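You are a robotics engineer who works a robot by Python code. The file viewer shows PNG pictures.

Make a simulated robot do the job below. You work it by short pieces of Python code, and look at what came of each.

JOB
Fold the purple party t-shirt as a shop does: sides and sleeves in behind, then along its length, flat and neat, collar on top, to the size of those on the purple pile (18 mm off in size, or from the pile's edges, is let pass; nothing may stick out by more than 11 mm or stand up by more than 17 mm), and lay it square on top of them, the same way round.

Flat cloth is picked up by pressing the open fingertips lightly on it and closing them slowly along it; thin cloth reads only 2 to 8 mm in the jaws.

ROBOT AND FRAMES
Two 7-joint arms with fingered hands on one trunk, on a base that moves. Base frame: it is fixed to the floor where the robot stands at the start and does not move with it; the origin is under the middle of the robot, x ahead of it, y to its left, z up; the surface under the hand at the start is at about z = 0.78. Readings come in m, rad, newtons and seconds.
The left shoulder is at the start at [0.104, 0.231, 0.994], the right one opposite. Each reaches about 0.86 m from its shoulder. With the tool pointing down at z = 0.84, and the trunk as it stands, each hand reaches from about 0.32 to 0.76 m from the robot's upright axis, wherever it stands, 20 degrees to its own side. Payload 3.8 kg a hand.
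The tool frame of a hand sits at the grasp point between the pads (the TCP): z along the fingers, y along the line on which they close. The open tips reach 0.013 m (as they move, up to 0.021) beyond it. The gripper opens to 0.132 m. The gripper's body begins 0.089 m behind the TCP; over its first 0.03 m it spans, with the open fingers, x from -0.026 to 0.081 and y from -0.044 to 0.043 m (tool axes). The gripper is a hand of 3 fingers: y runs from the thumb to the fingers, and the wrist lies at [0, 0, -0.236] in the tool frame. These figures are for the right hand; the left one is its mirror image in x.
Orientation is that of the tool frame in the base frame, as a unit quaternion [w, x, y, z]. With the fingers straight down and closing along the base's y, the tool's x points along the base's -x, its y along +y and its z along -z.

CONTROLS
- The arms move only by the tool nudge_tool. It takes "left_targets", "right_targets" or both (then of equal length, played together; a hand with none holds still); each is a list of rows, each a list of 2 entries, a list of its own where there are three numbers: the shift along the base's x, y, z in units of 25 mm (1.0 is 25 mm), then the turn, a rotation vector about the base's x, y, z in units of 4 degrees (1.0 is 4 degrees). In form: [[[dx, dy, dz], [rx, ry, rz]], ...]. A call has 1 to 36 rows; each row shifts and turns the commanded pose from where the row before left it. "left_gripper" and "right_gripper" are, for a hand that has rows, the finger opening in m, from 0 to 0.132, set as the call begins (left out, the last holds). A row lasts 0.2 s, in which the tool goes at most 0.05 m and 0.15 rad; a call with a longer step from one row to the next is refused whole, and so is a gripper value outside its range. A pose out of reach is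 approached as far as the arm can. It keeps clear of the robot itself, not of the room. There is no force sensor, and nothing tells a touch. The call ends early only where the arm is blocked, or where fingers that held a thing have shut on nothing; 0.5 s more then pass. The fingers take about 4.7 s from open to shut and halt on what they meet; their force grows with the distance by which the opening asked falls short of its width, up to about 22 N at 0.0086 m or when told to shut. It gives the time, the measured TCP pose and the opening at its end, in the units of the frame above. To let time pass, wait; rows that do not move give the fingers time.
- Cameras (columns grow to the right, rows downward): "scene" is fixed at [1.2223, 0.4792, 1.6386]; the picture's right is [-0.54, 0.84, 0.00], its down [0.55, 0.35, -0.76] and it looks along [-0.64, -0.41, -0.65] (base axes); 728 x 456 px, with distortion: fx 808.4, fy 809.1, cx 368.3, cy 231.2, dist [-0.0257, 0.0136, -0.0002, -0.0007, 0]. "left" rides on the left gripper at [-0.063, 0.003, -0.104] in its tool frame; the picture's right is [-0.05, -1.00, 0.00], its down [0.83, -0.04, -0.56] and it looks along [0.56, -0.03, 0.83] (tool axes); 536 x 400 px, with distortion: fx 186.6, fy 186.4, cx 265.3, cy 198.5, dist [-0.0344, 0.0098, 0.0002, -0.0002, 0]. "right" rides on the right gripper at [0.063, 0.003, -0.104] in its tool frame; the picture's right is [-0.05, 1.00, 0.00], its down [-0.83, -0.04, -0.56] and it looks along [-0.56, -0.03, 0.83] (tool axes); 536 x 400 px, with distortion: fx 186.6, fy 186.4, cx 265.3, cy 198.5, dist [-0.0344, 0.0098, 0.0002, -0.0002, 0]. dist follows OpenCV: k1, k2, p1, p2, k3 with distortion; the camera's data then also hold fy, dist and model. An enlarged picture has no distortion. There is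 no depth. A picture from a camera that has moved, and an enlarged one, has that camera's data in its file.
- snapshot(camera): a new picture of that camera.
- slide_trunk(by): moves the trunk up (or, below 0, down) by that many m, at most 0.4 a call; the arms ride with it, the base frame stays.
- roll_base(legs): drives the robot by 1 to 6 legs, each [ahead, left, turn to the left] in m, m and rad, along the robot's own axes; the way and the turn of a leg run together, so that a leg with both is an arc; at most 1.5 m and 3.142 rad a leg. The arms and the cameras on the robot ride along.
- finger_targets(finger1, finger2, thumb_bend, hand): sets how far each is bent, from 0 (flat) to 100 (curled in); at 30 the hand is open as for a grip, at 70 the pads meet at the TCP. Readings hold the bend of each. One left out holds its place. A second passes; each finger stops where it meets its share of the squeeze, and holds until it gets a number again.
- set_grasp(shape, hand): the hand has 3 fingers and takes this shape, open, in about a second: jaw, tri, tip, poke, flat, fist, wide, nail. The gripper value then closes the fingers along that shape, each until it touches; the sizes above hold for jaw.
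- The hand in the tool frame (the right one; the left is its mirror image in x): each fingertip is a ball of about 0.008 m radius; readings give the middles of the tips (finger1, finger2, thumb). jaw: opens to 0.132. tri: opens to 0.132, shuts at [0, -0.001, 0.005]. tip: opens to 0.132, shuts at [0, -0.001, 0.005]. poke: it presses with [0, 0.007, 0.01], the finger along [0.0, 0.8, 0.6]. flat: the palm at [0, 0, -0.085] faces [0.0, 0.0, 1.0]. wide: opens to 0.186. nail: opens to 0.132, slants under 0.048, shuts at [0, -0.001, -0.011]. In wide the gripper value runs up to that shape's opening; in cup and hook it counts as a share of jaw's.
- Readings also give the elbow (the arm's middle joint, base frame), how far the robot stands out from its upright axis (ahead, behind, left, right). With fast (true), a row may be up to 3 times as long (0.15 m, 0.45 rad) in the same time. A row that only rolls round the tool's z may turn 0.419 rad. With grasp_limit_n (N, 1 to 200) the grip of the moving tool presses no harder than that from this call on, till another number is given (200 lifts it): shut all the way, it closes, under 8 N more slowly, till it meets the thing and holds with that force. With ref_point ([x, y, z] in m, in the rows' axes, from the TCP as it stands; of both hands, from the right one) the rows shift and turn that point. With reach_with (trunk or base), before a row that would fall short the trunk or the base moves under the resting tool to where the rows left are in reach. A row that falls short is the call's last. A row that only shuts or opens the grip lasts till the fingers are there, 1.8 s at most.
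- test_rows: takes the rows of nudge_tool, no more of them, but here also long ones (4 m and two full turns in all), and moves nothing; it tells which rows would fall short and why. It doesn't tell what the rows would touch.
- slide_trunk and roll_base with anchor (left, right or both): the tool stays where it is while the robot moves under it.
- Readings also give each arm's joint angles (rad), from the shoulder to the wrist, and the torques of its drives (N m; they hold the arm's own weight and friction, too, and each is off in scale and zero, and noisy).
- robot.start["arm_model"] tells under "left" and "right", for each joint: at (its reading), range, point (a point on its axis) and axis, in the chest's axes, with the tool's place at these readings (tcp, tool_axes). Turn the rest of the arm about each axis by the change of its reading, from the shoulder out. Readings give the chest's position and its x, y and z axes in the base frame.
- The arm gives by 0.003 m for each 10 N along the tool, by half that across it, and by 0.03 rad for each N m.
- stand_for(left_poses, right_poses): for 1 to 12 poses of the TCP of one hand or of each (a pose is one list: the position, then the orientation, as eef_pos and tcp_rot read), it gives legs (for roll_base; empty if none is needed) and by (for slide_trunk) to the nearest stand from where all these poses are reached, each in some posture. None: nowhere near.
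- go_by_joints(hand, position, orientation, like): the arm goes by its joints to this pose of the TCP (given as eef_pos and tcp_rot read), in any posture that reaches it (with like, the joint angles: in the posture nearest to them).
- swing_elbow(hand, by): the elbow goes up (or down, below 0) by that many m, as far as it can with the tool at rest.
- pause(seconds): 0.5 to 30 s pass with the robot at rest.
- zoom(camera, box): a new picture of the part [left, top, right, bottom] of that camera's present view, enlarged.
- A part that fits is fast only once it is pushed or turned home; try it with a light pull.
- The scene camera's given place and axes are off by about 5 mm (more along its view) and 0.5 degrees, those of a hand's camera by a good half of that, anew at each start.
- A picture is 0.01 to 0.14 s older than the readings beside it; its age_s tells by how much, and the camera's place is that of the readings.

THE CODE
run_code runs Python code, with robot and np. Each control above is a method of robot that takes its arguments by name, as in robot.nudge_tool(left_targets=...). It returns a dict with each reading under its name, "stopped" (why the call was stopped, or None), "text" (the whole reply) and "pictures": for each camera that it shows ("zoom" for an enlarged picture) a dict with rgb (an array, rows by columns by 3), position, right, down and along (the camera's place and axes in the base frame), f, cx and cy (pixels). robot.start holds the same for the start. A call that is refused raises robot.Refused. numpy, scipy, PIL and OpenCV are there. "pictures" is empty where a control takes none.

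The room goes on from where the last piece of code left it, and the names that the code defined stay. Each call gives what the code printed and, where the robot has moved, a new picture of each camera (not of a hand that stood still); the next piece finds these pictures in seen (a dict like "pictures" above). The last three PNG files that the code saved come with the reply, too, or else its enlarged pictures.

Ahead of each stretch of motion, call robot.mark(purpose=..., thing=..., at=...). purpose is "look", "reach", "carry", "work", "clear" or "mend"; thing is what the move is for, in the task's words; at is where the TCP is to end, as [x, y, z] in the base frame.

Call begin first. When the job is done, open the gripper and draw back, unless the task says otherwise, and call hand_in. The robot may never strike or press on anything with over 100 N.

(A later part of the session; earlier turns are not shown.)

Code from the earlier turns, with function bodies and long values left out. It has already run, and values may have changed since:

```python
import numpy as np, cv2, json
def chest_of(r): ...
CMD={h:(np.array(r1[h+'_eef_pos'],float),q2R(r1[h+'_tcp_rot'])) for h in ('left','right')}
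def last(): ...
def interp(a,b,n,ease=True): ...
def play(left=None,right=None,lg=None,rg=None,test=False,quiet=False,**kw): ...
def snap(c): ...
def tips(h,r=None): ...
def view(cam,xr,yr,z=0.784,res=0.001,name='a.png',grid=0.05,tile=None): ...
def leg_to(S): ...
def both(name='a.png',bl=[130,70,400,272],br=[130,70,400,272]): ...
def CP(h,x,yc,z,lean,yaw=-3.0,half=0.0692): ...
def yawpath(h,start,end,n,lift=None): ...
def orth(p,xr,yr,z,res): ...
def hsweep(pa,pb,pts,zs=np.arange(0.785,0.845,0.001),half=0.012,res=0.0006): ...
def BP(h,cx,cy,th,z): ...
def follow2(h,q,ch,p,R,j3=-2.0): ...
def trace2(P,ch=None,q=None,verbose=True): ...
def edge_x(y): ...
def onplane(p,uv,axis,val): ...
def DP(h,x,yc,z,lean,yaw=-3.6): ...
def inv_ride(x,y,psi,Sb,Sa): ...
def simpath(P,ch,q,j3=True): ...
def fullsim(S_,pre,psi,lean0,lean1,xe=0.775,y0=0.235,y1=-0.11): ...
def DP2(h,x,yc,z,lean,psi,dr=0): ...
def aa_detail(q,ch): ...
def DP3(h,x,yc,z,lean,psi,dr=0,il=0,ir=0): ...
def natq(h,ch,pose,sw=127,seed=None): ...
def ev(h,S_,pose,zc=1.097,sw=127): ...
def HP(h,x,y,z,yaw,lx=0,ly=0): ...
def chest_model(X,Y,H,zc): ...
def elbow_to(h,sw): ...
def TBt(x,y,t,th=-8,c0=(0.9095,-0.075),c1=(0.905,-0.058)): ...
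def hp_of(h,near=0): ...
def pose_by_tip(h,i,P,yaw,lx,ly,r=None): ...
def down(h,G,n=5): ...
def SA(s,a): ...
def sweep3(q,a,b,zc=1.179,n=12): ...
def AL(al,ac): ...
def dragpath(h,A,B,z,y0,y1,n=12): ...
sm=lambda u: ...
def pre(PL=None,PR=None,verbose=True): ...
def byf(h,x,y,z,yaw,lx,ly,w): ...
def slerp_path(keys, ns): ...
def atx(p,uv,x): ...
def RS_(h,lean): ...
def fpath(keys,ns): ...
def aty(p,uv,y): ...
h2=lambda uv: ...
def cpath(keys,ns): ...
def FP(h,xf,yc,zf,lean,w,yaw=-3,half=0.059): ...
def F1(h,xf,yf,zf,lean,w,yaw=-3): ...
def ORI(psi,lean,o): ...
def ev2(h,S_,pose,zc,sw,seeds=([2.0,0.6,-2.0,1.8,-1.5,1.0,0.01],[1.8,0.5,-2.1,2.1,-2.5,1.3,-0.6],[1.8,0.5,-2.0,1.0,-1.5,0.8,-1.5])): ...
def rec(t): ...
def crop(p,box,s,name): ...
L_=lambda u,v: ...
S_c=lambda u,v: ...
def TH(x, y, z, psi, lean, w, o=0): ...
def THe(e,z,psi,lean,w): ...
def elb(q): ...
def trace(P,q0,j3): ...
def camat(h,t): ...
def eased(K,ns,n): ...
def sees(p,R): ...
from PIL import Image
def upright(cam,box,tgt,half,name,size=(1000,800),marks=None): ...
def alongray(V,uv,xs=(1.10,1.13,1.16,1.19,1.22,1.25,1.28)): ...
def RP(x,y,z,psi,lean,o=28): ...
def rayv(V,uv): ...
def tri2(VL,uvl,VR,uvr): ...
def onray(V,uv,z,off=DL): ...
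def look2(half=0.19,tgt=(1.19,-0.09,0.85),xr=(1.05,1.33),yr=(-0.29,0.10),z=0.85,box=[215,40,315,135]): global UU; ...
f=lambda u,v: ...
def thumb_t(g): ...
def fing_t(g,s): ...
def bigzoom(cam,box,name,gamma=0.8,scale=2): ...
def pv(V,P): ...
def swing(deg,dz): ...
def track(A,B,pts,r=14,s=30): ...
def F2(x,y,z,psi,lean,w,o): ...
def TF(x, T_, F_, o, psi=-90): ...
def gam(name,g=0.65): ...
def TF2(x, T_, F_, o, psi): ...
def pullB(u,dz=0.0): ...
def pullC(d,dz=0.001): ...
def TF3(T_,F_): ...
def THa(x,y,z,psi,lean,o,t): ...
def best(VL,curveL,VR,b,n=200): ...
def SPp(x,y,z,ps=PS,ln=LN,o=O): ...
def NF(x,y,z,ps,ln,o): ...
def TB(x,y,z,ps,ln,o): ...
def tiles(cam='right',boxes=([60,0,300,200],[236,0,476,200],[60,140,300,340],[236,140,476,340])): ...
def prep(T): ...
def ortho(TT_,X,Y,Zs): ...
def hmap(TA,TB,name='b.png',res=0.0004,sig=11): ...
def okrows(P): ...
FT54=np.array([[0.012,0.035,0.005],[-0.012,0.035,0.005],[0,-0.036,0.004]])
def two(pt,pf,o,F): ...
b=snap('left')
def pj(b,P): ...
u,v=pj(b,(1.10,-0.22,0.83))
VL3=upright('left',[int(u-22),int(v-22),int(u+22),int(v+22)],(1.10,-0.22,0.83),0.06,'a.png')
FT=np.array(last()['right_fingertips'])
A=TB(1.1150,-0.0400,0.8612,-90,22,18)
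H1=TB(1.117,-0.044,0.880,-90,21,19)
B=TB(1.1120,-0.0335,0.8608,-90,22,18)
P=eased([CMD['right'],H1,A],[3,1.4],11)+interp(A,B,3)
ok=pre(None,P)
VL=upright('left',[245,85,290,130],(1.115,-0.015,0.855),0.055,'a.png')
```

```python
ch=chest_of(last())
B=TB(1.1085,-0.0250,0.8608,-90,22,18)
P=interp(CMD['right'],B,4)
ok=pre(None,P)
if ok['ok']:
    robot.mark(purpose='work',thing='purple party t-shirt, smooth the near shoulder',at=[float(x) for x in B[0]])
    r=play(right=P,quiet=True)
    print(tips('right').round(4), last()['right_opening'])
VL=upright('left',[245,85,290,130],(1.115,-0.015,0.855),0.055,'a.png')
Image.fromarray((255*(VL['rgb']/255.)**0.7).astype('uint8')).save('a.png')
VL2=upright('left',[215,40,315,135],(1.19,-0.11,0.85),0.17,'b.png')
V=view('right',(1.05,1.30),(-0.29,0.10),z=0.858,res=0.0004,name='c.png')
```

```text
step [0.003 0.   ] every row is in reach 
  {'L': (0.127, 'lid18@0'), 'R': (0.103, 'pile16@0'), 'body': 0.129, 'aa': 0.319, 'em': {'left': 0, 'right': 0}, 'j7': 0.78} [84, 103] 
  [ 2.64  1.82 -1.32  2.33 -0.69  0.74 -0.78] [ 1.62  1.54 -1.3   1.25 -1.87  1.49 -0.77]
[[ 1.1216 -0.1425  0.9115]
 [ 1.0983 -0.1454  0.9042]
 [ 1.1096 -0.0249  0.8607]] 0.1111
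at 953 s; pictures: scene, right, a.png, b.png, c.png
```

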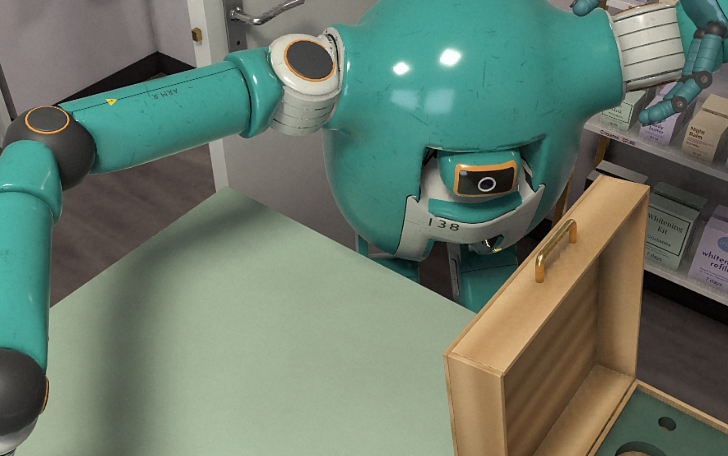

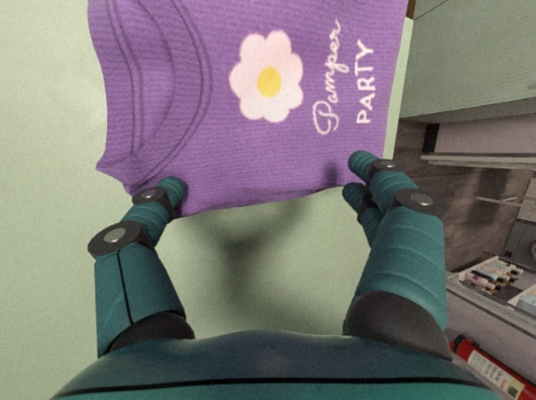

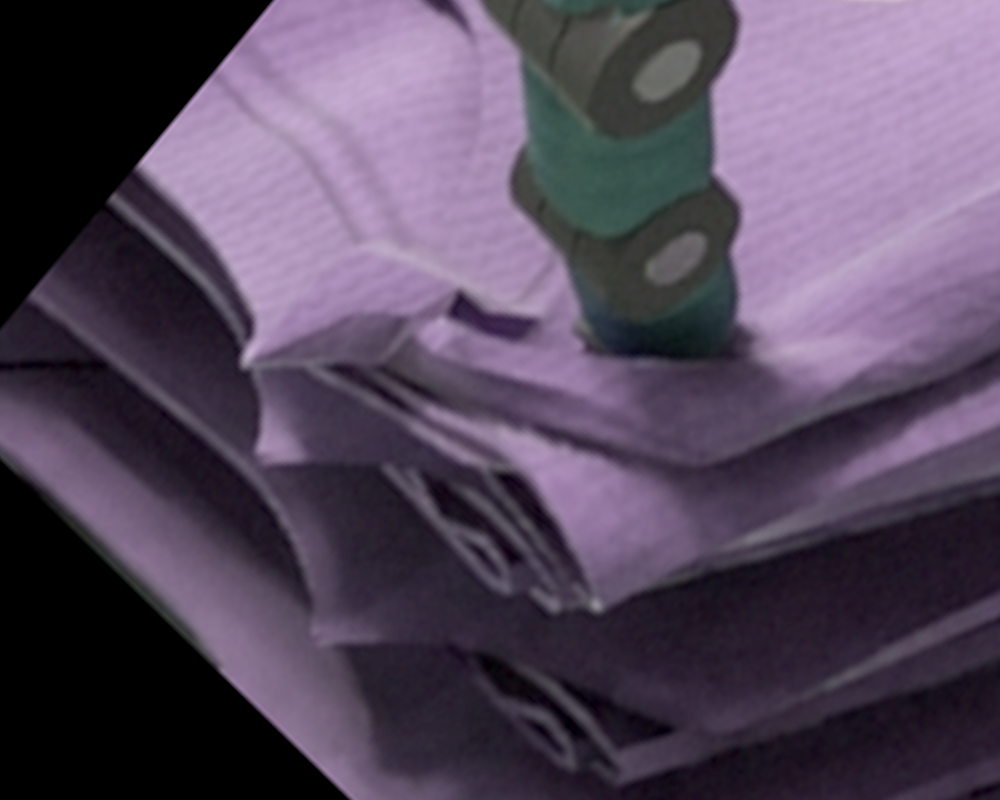

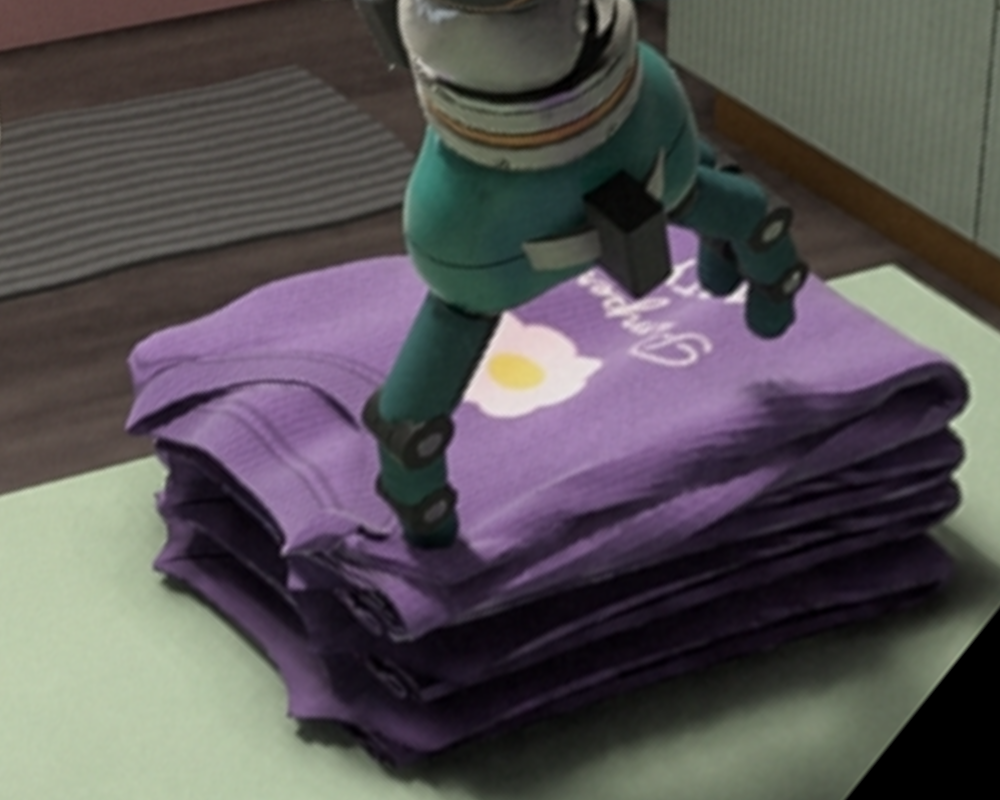

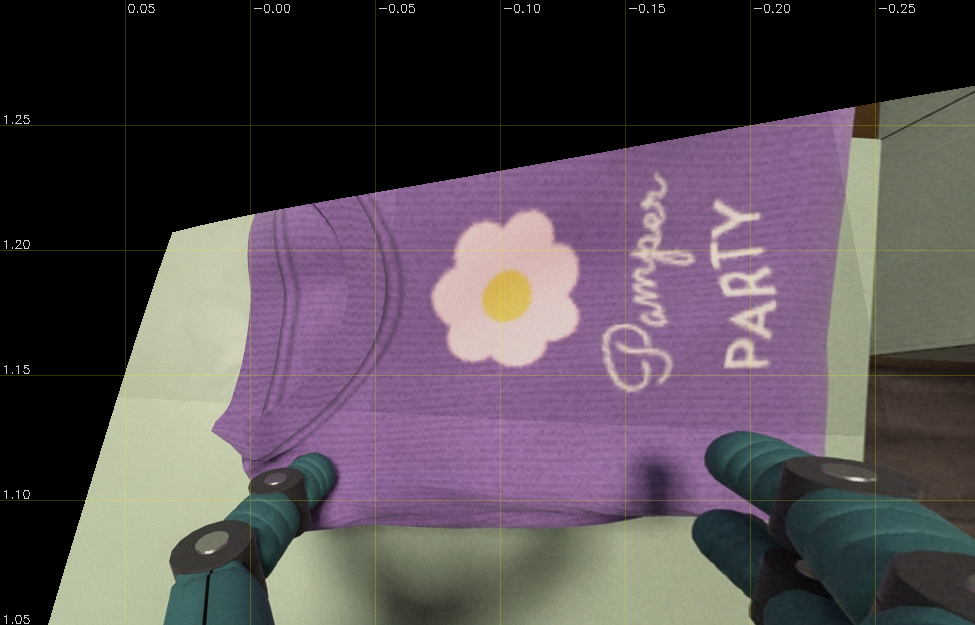

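```python
ch=chest_of(last())
U=TB(1.1082,-0.0240,0.880,-90,22,18)
S3=RP(1.125,-0.135,0.975,-88,12,24)
P=eased([CMD['right'],U,TB(1.110,-0.032,0.905,-90,20,19),S3],[1,1,2.2],13)
ok=pre(None,P)
if ok['ok']:
    robot.mark(purpose='clear',thing='purple party t-shirt',at=[float(x) for x in S3[0]])
    r=play(right=P,quiet=True)
    print(tips('right').round(4), last()['right_opening'])
T4=tiles(boxes=([60,20,260,170],[60,130,260,280],[200,20,400,170],[200,130,400,280]))
VL=upright('left',[245,85,290,130],(1.115,-0.015,0.855),0.055,'a.png')
Image.fromarray((255*(VL['rgb']/255.)**0.7).astype('uint8')).save('a.png')
VL2=upright('left',[215,40,315,135],(1.19,-0.11,0.85),0.17,'b.png')
V=view('right',(1.05,1.33),(-0.29,0.10),z=0.862,res=0.0004,name='c.png')
```

```text
step [0.013 0.039] every row is in reach 
  {'L': (0.128, 'lid18@0'), 'R': (0.104, 'pile16@0'), 'body': 0.129, 'aa': 0.318, 'em': {'left': 0, 'right': 0}, 'j7': 0.95} [84, 100] 
  [ 2.64  1.82 -1.32  2.33 -0.69  0.74 -0.78] [ 1.65  1.78 -1.23  1.29 -1.74  1.38 -0.95]
[[ 1.1409 -0.1959  0.988 ]
 [ 1.1186 -0.1986  0.978 ]
 [ 1.1264 -0.0729  0.9566]] 0.1111
at 959 s; pictures: scene, right, a.png, b.png, c.png
```

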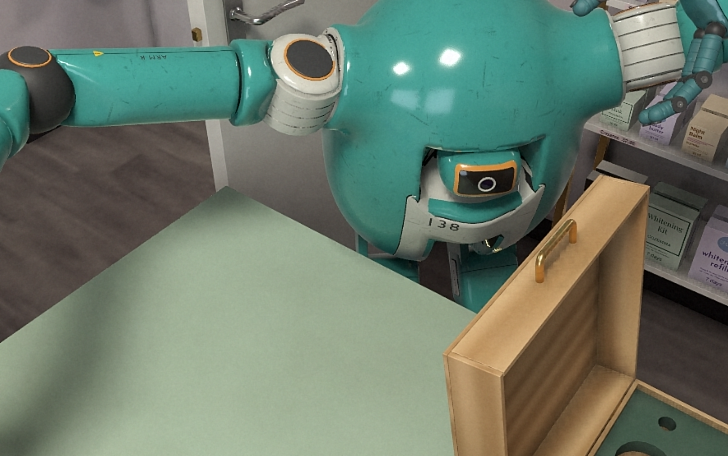

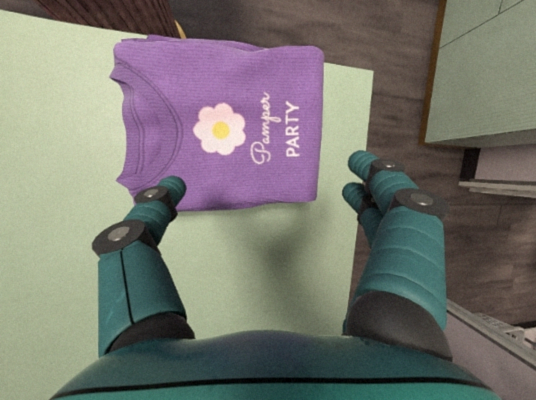

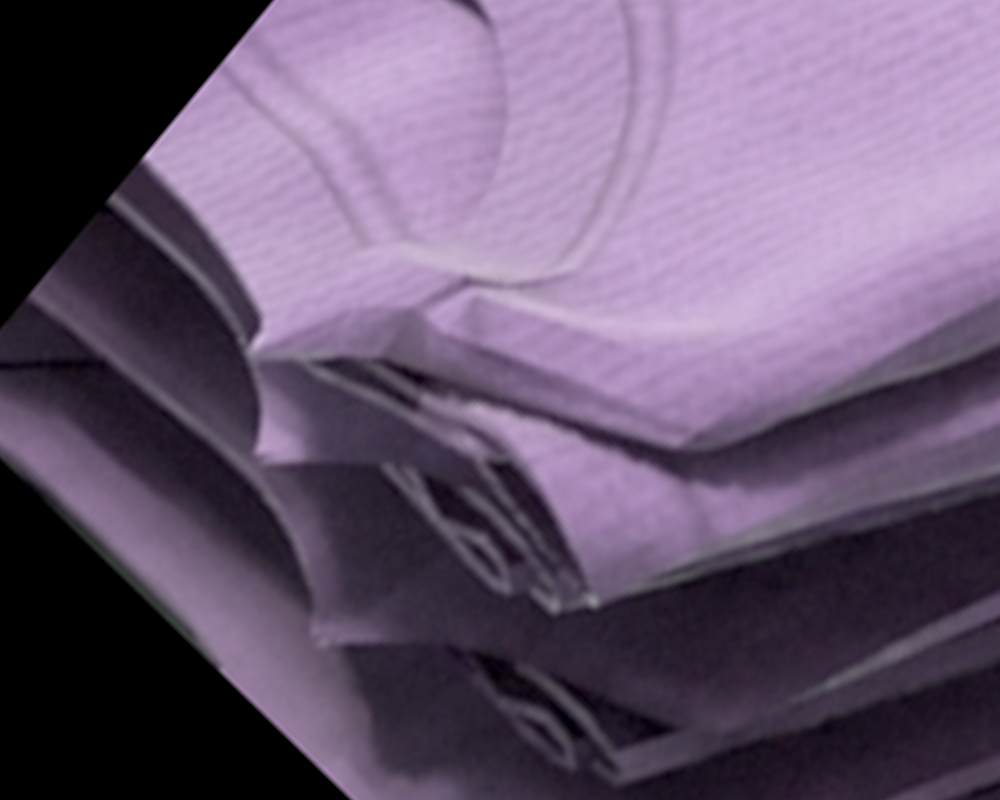

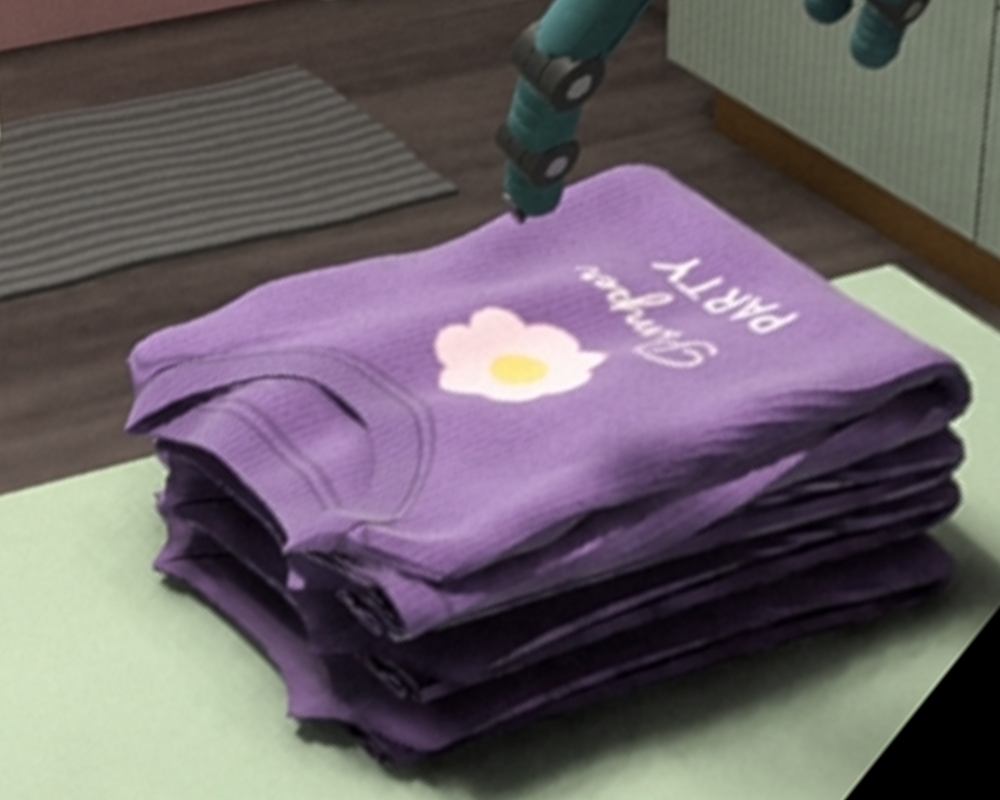

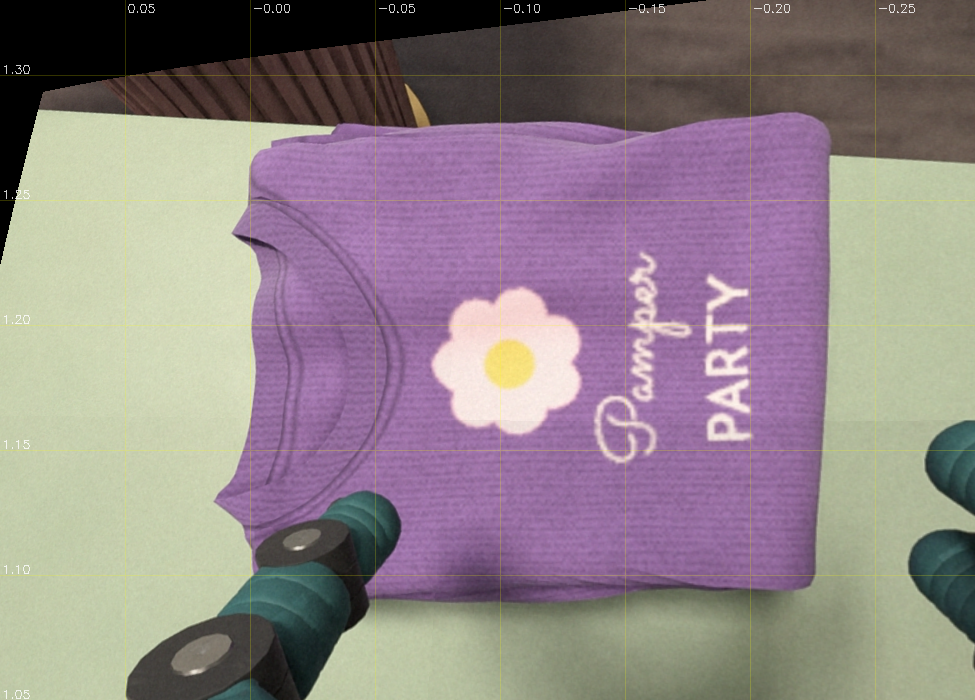

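```python
ch=chest_of(last())
print(last()['right_elbow'])
S4=RP(1.075,-0.150,1.000,-90,8,34)
P=interp(CMD['right'],S4,8)
ok=pre(None,P)
if ok['ok']:
    robot.mark(purpose='clear',thing='purple party t-shirt',at=[float(x) for x in S4[0]])
    r=play(right=P,rg=0.13,quiet=True)
    print(tips('right').round(4), last()['right_opening'],last()['right_elbow'])
T5=tiles(boxes=([80,20,260,155],[80,100,260,235],[200,20,380,155],[200,100,380,235]))
print(np.array(T4[0]['position']),np.array(T5[0]['position']))
Xs,Ys,Hh,C=hmap(T4,T5,'b.png',sig=11)
m=C>0.4; print(np.percentile(Hh[m],[5,25,50,75,90,95,99]))
V=view('right',(1.05,1.33),(-0.29,0.10),z=0.862,res=0.0004,name='c.png')
```

```text
[0.7758, -0.253, 1.17]
step [0.009 0.029] every row is in reach 
  {'L': (0.127, 'lid18@0'), 'R': (0.192, 'pile16@0'), 'body': 0.129, 'aa': 0.319, 'em': {'left': 0, 'right': 0}, 'j7': 0.93} [84, 106] 
  [ 2.64  1.82 -1.32  2.33 -0.69  0.74 -0.78] [ 1.59  2.07 -1.22  1.72 -1.77  1.19 -0.7 ]
[[ 1.0876 -0.2223  1.012 ]
 [ 1.0679 -0.2247  0.9981]
 [ 1.0781 -0.0777  0.9844]] 0.1306 [0.715, -0.3158, 1.202]
[ 1.1396 -0.112   1.0942] [ 1.0683 -0.136   1.1209]
[0.8465 0.866  0.871  0.8745 0.8785 0.8795 0.884 ]
at 961 s; pictures: scene, right, b.png, c.png
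```

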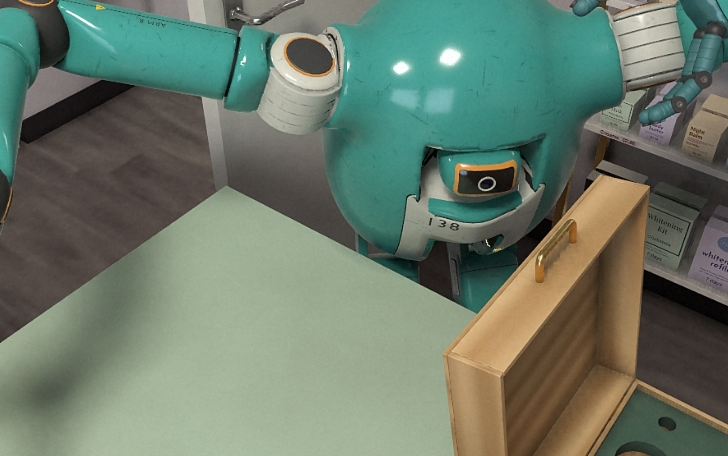

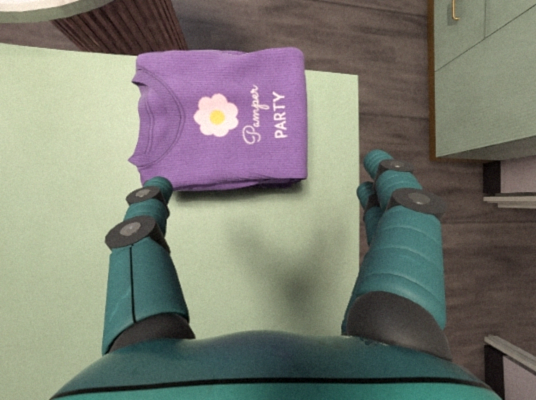

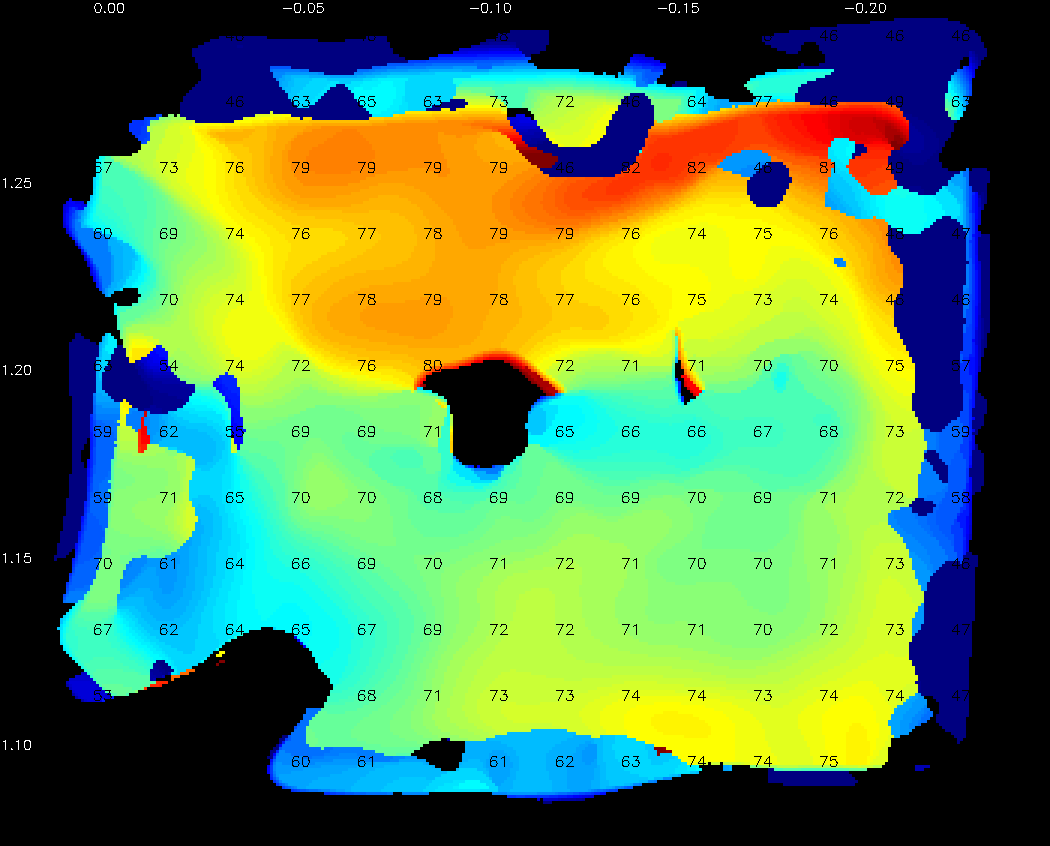

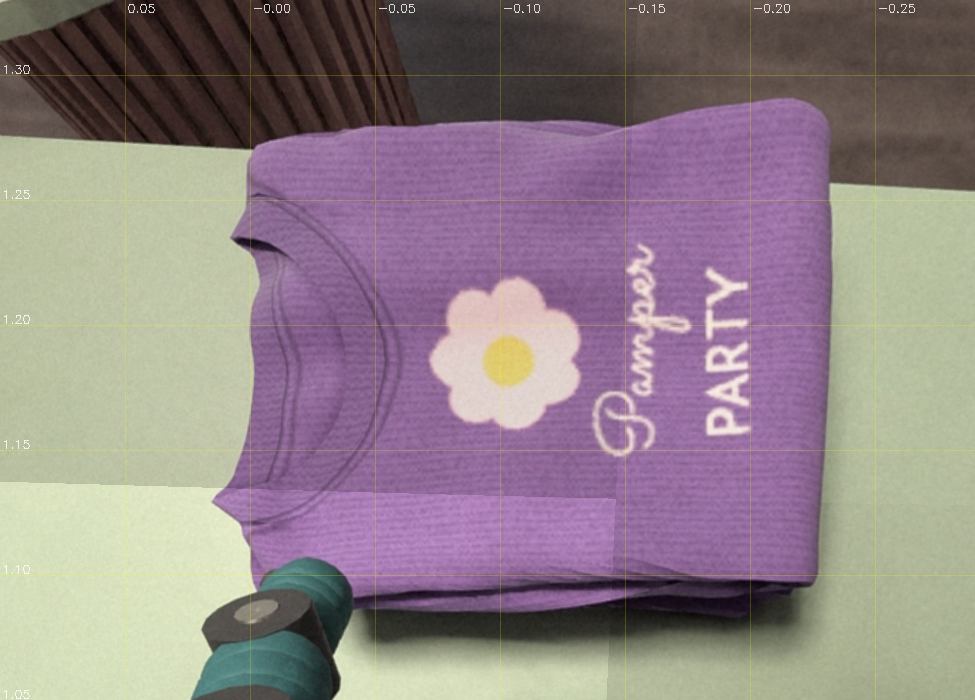

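```python
ch=chest_of(last())
for o in (42,46):
    A,v=two((1.245,-0.118,0.8680),(1.255,-0.189,0.8690),o,FT54)
    H1=(A[0]+np.array([-0.006,0,0.022]),A[1]); H0=(A[0]+np.array([-0.026,0.0,0.052]),ORI(v[0]-2,v[1],o-2))
    B=(A[0]+np.array([0.015,0,-0.001]),A[1])
    P=eased([CMD['right'],H0,H1,A],[4,1.2,1.2],17)
    print(o,v.round(1)); ok=pre(None,P+interp(A,B,4))
    if ok['ok']: break
Bm=(A[0]+np.array([0.008,0,-0.0005]),A[1])
if ok['ok']:
    robot.mark(purpose='work',thing='purple party t-shirt, smooth the far side near the fold',at=[float(x) for x in Bm[0]])
    r=play(right=P+interp(A,Bm,3),rg=0.054,quiet=True)
    print(tips('right').round(4), last()['right_opening'])
V=view('right',(1.15,1.33),(-0.29,0.10),z=0.860,res=0.0004,name='c.png')
VL2=upright('left',[215,40,315,135],(1.19,-0.11,0.85),0.17,'a.png')
```

```text
42 [-75.4   7.8]
step [0.023 0.038] every row is in reach 
  {'L': (0.128, 'lid18@0'), 'R': (0.073, 'pile16@19'), 'body': 0.129, 'aa': 0.318, 'em': {'left': 0, 'right': 0}, 'j7': 1.66} [84, 114] 
  [ 2.63  1.82 -1.32  2.33 -0.69  0.74 -0.78] [ 1.44  1.47 -1.37  0.61 -1.27  0.63 -1.66]
[[ 1.2799 -0.1812  0.883 ]
 [ 1.2633 -0.1892  0.8685]
 [ 1.2536 -0.1177  0.8669]] 0.054
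at 966 s; pictures: scene, right, c.png, a.png
```

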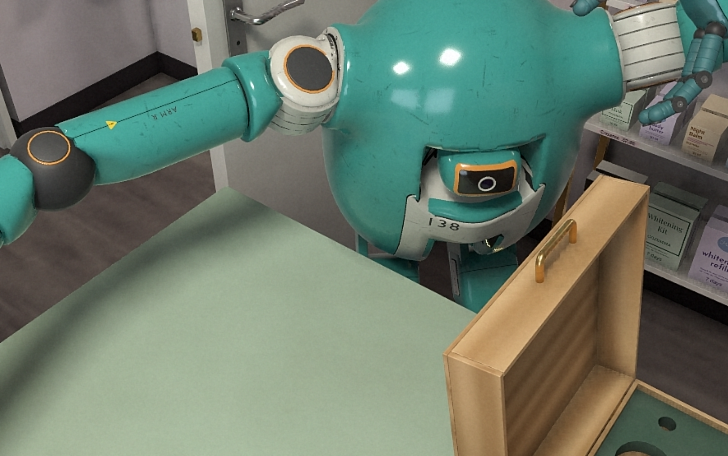

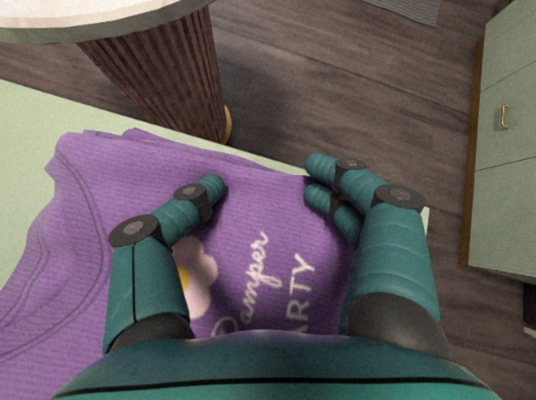

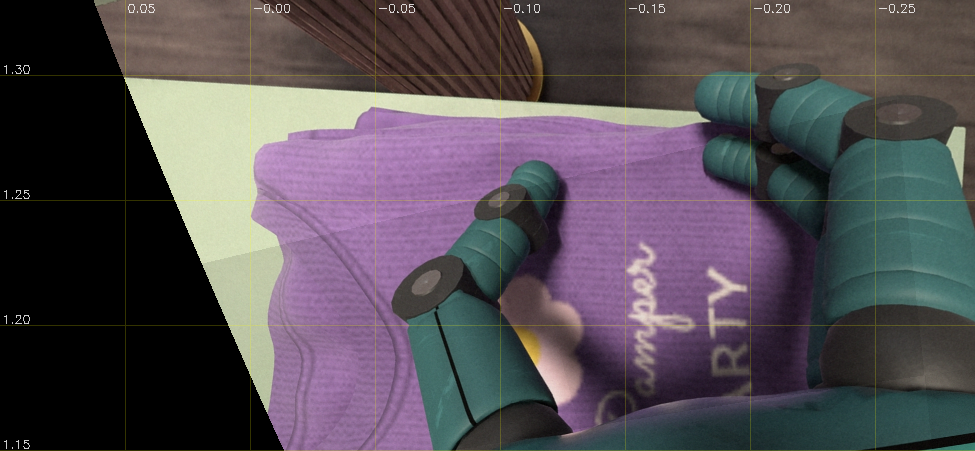

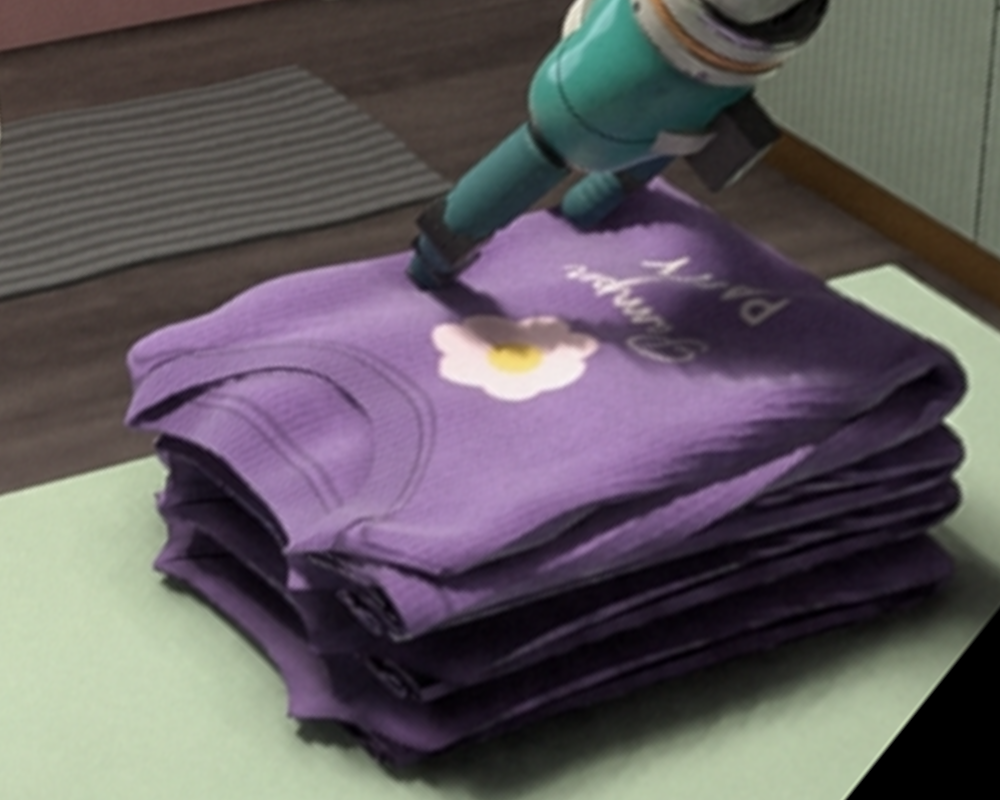

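```python
ch=chest_of(last())
U=(CMD['right'][0]+np.array([0.001,0,0.022]),CMD['right'][1])
S2=RP(1.190,-0.125,0.970,-88,10,30)
P=eased([CMD['right'],U,(U[0]+np.array([-0.010,0.003,0.028]),ORI(-78,8,39)),S2],[1,1,2.4],14)
ok=pre(None,P)
if ok['ok']:
    robot.mark(purpose='clear',thing='purple party t-shirt',at=[float(x) for x in S2[0]])
    # the pads leave the cloth first; the fingers open only on the way up
    r=play(right=P[:6],quiet=True)
    r=play(right=interp(CMD['right'],S2,11),rg=0.12,quiet=True)
    print(tips('right').round(4), last()['right_opening'])
T2=tiles(boxes=([80,60,280,210],[80,180,280,330],[220,60,420,210],[220,180,420,330]))
V=view('right',(1.05,1.33),(-0.29,0.10),z=0.862,res=0.0004,name='c.png')
VL2=upright('left',[215,40,315,135],(1.19,-0.11,0.85),0.17,'a.png')
```

```text
step [0.015 0.052] every row is in reach 
  {'L': (0.128, 'lid18@0'), 'R': (0.075, 'pile16@0'), 'body': 0.129, 'aa': 0.317, 'em': {'left': 0, 'right': 0}, 'j7': 1.59} [84, 102] 
  [ 2.63  1.82 -1.32  2.33 -0.69  0.74 -0.78] [ 1.79  1.64 -1.42  1.01 -1.72  1.19 -1.06]
[[ 1.2059 -0.1903  0.9825]
 [ 1.1847 -0.1921  0.9695]
 [ 1.1898 -0.0563  0.9537]] 0.1205
at 970 s; pictures: scene, right, c.png, a.png
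```

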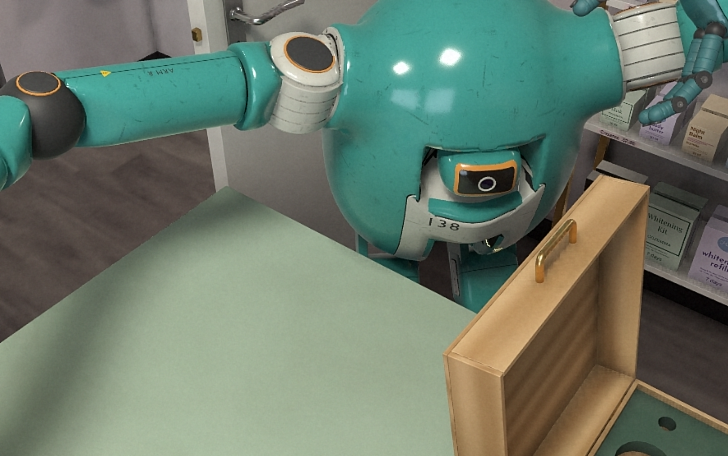

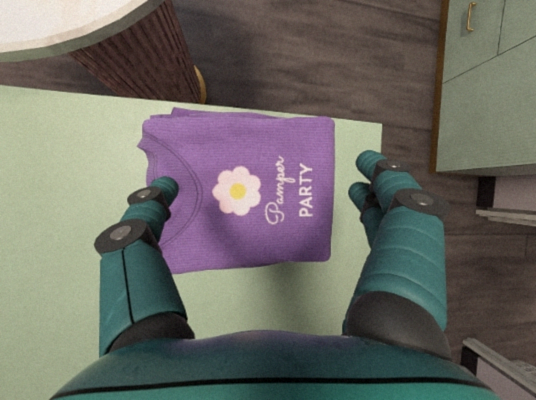

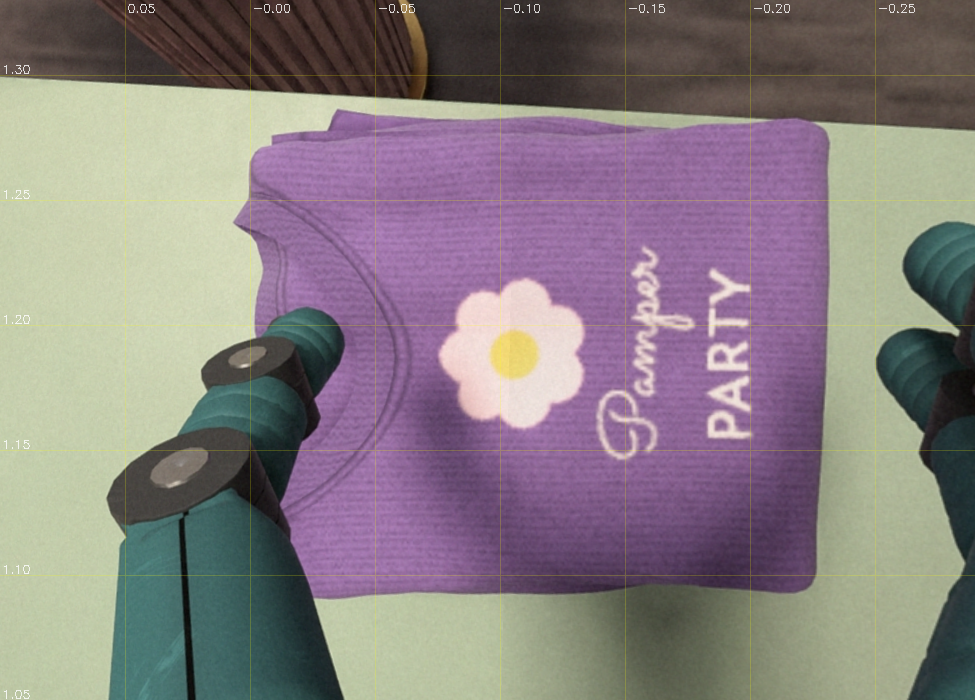

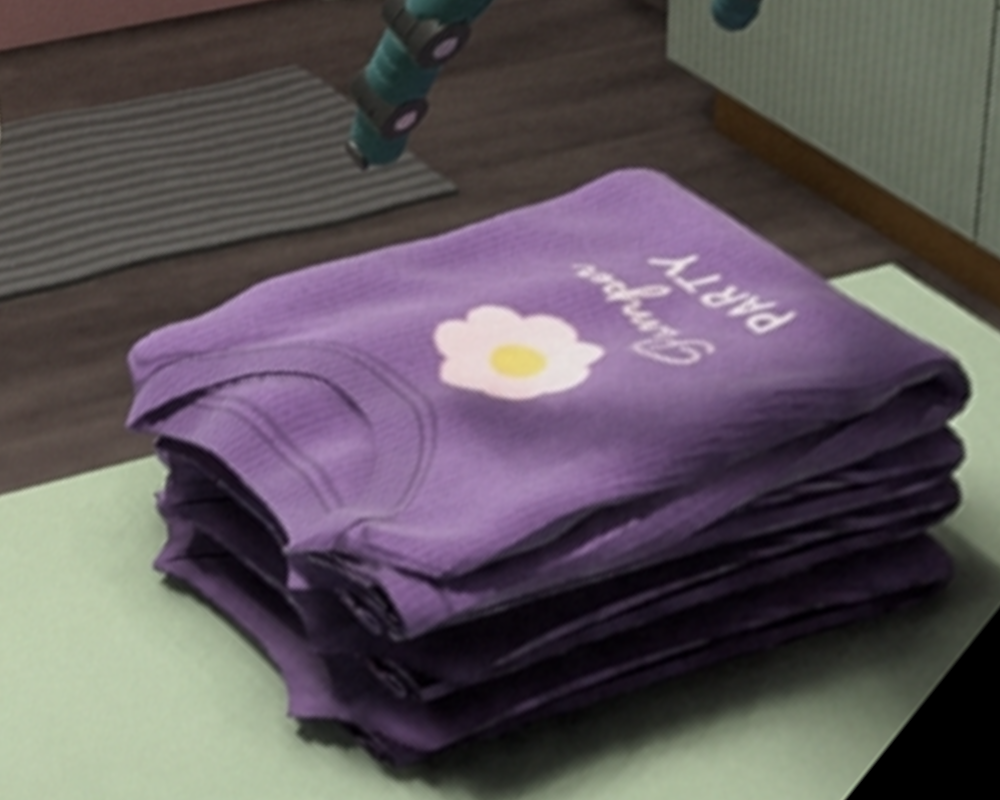

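```python
ch=chest_of(last())
S3=RP(1.122,-0.125,0.982,-88,10,30)
P=interp(CMD['right'],S3,6)
ok=pre(None,P)
if ok['ok']:
    robot.mark(purpose='clear',thing='purple party t-shirt',at=[float(v) for v in S3[0]])
    r=play(right=P,quiet=True)
T3=tiles(boxes=([80,30,280,180],[80,120,280,270],[200,30,400,180],[200,120,400,270]))
print(np.array(T2[0]['position']),np.array(T3[0]['position']))
Xs,Ys,Hh,C=hmap(T2,T3,'b.png',sig=11)
m=C>0.4; print(np.percentile(Hh[m],[5,25,50,75,90,95,99]))
V=view('right',(1.05,1.33),(-0.29,0.10),z=0.862,res=0.0004,name='c.png')
```

```text
step [0.014 0.   ] every row is in reach 
  {'L': (0.128, 'lid18@0'), 'R': (0.182, 'pile16@0'), 'body': 0.129, 'aa': 0.318, 'em': {'left': 0, 'right': 0}, 'j7': 1.03} [84, 102] 
  [ 2.63  1.82 -1.32  2.33 -0.69  0.74 -0.78] [ 1.76  1.85 -1.37  1.44 -1.77  1.26 -0.84]
[ 1.1909 -0.1066  1.0905] [ 1.1227 -0.1066  1.1031]
[0.8545 0.8645 0.868  0.8705 0.8725 0.8745 0.876 ]
at 972 s; pictures: scene, right, b.png, c.png
```

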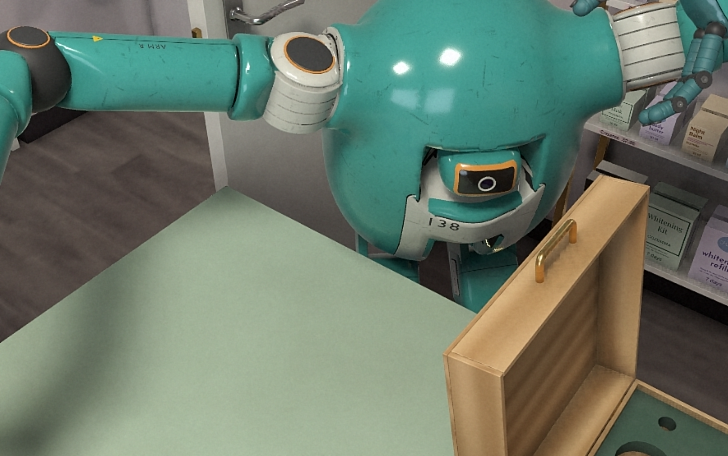

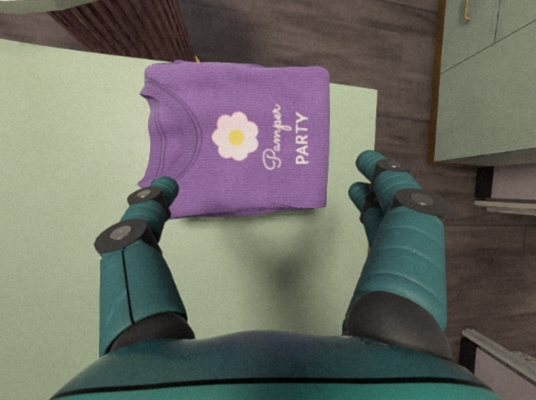

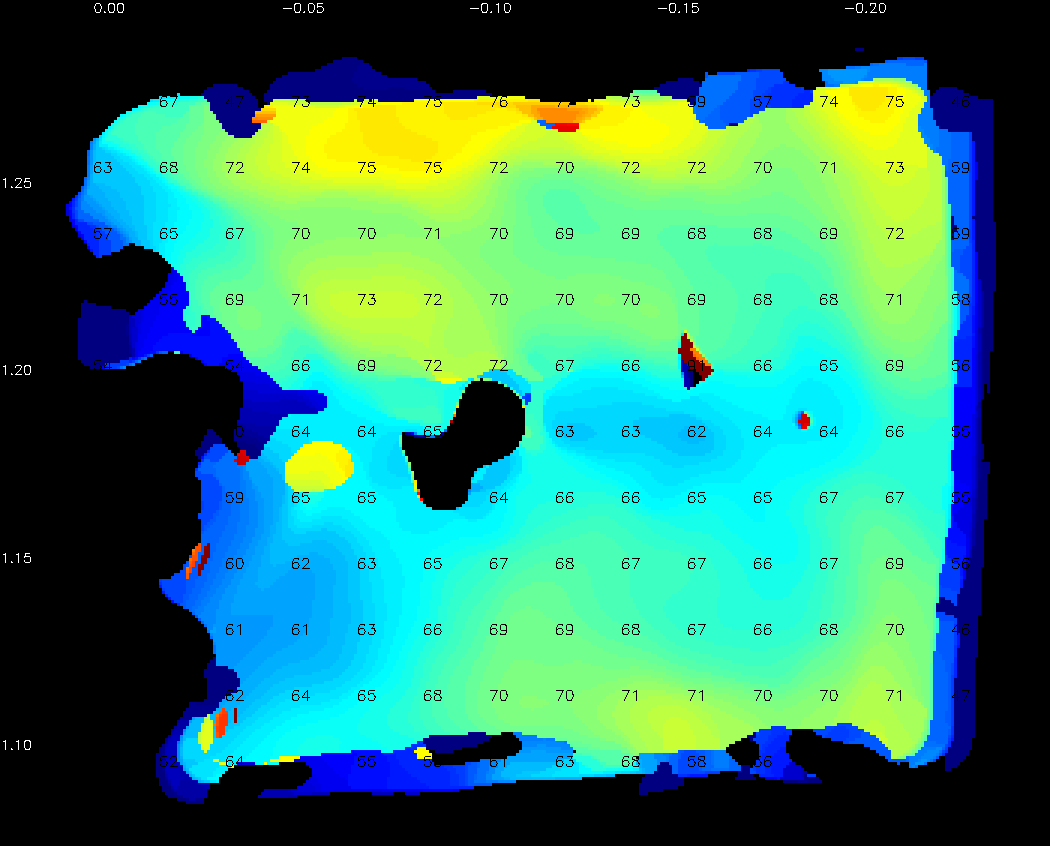

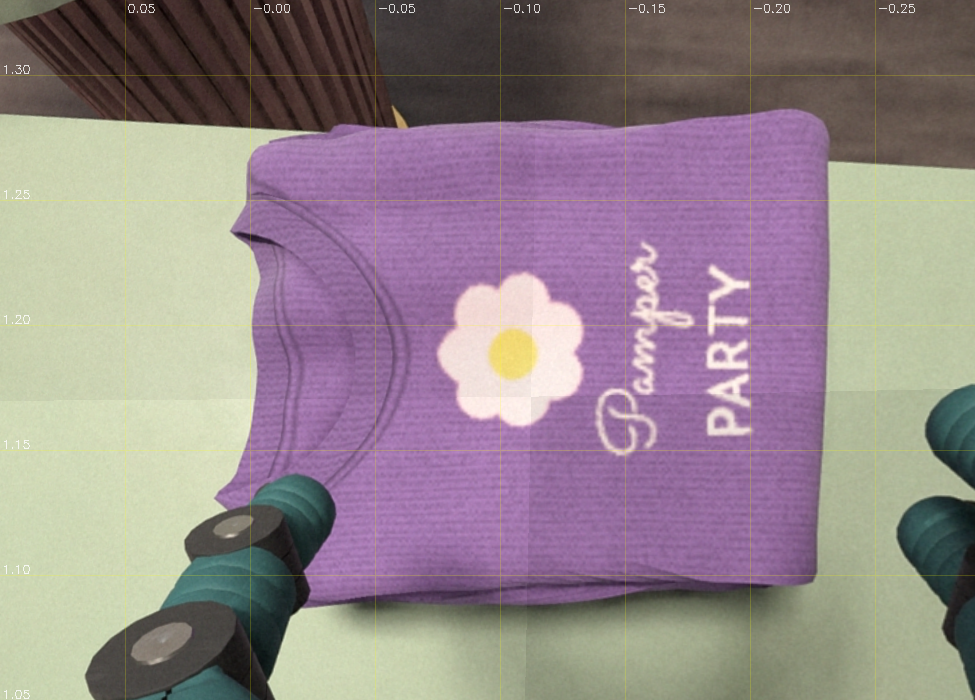

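```python
ch=chest_of(last())
S5=RP(1.02,-0.125,1.03,-90,4,32)
P=interp(CMD['right'],S5,8)
ok=pre(None,P)
if ok['ok']:
    robot.mark(purpose='clear',thing='purple party t-shirt',at=[float(v) for v in S5[0]])
    r=play(right=P,rg=0.132,quiet=True)
    print(last()['right_eef_pos'],last()['right_opening'],last()['left_opening'],last()['right_elbow'])
VR=bigzoom('right',[110,0,350,180],'b.png',gamma=0.8,scale=2)
VL2=upright('left',[215,40,315,135],(1.19,-0.11,0.85),0.17,'a.png')
```

```text
step [0.017 0.018] every row is in reach 
  {'L': (0.128, 'lid18@0'), 'R': (0.198, 'pile16@0'), 'body': 0.129, 'aa': 0.317, 'em': {'left': 0, 'right': 0}, 'j7': 0.82} [84, 99] 
  [ 2.63  1.82 -1.32  2.33 -0.69  0.74 -0.78] [ 1.81  2.14 -1.28  1.89 -1.71  1.34 -0.62]
[1.0204, -0.1244, 1.0301] 0.1321 0.1107 [0.696, -0.3328, 1.2]
at 974 s; pictures: scene, right, b.png, a.png
```

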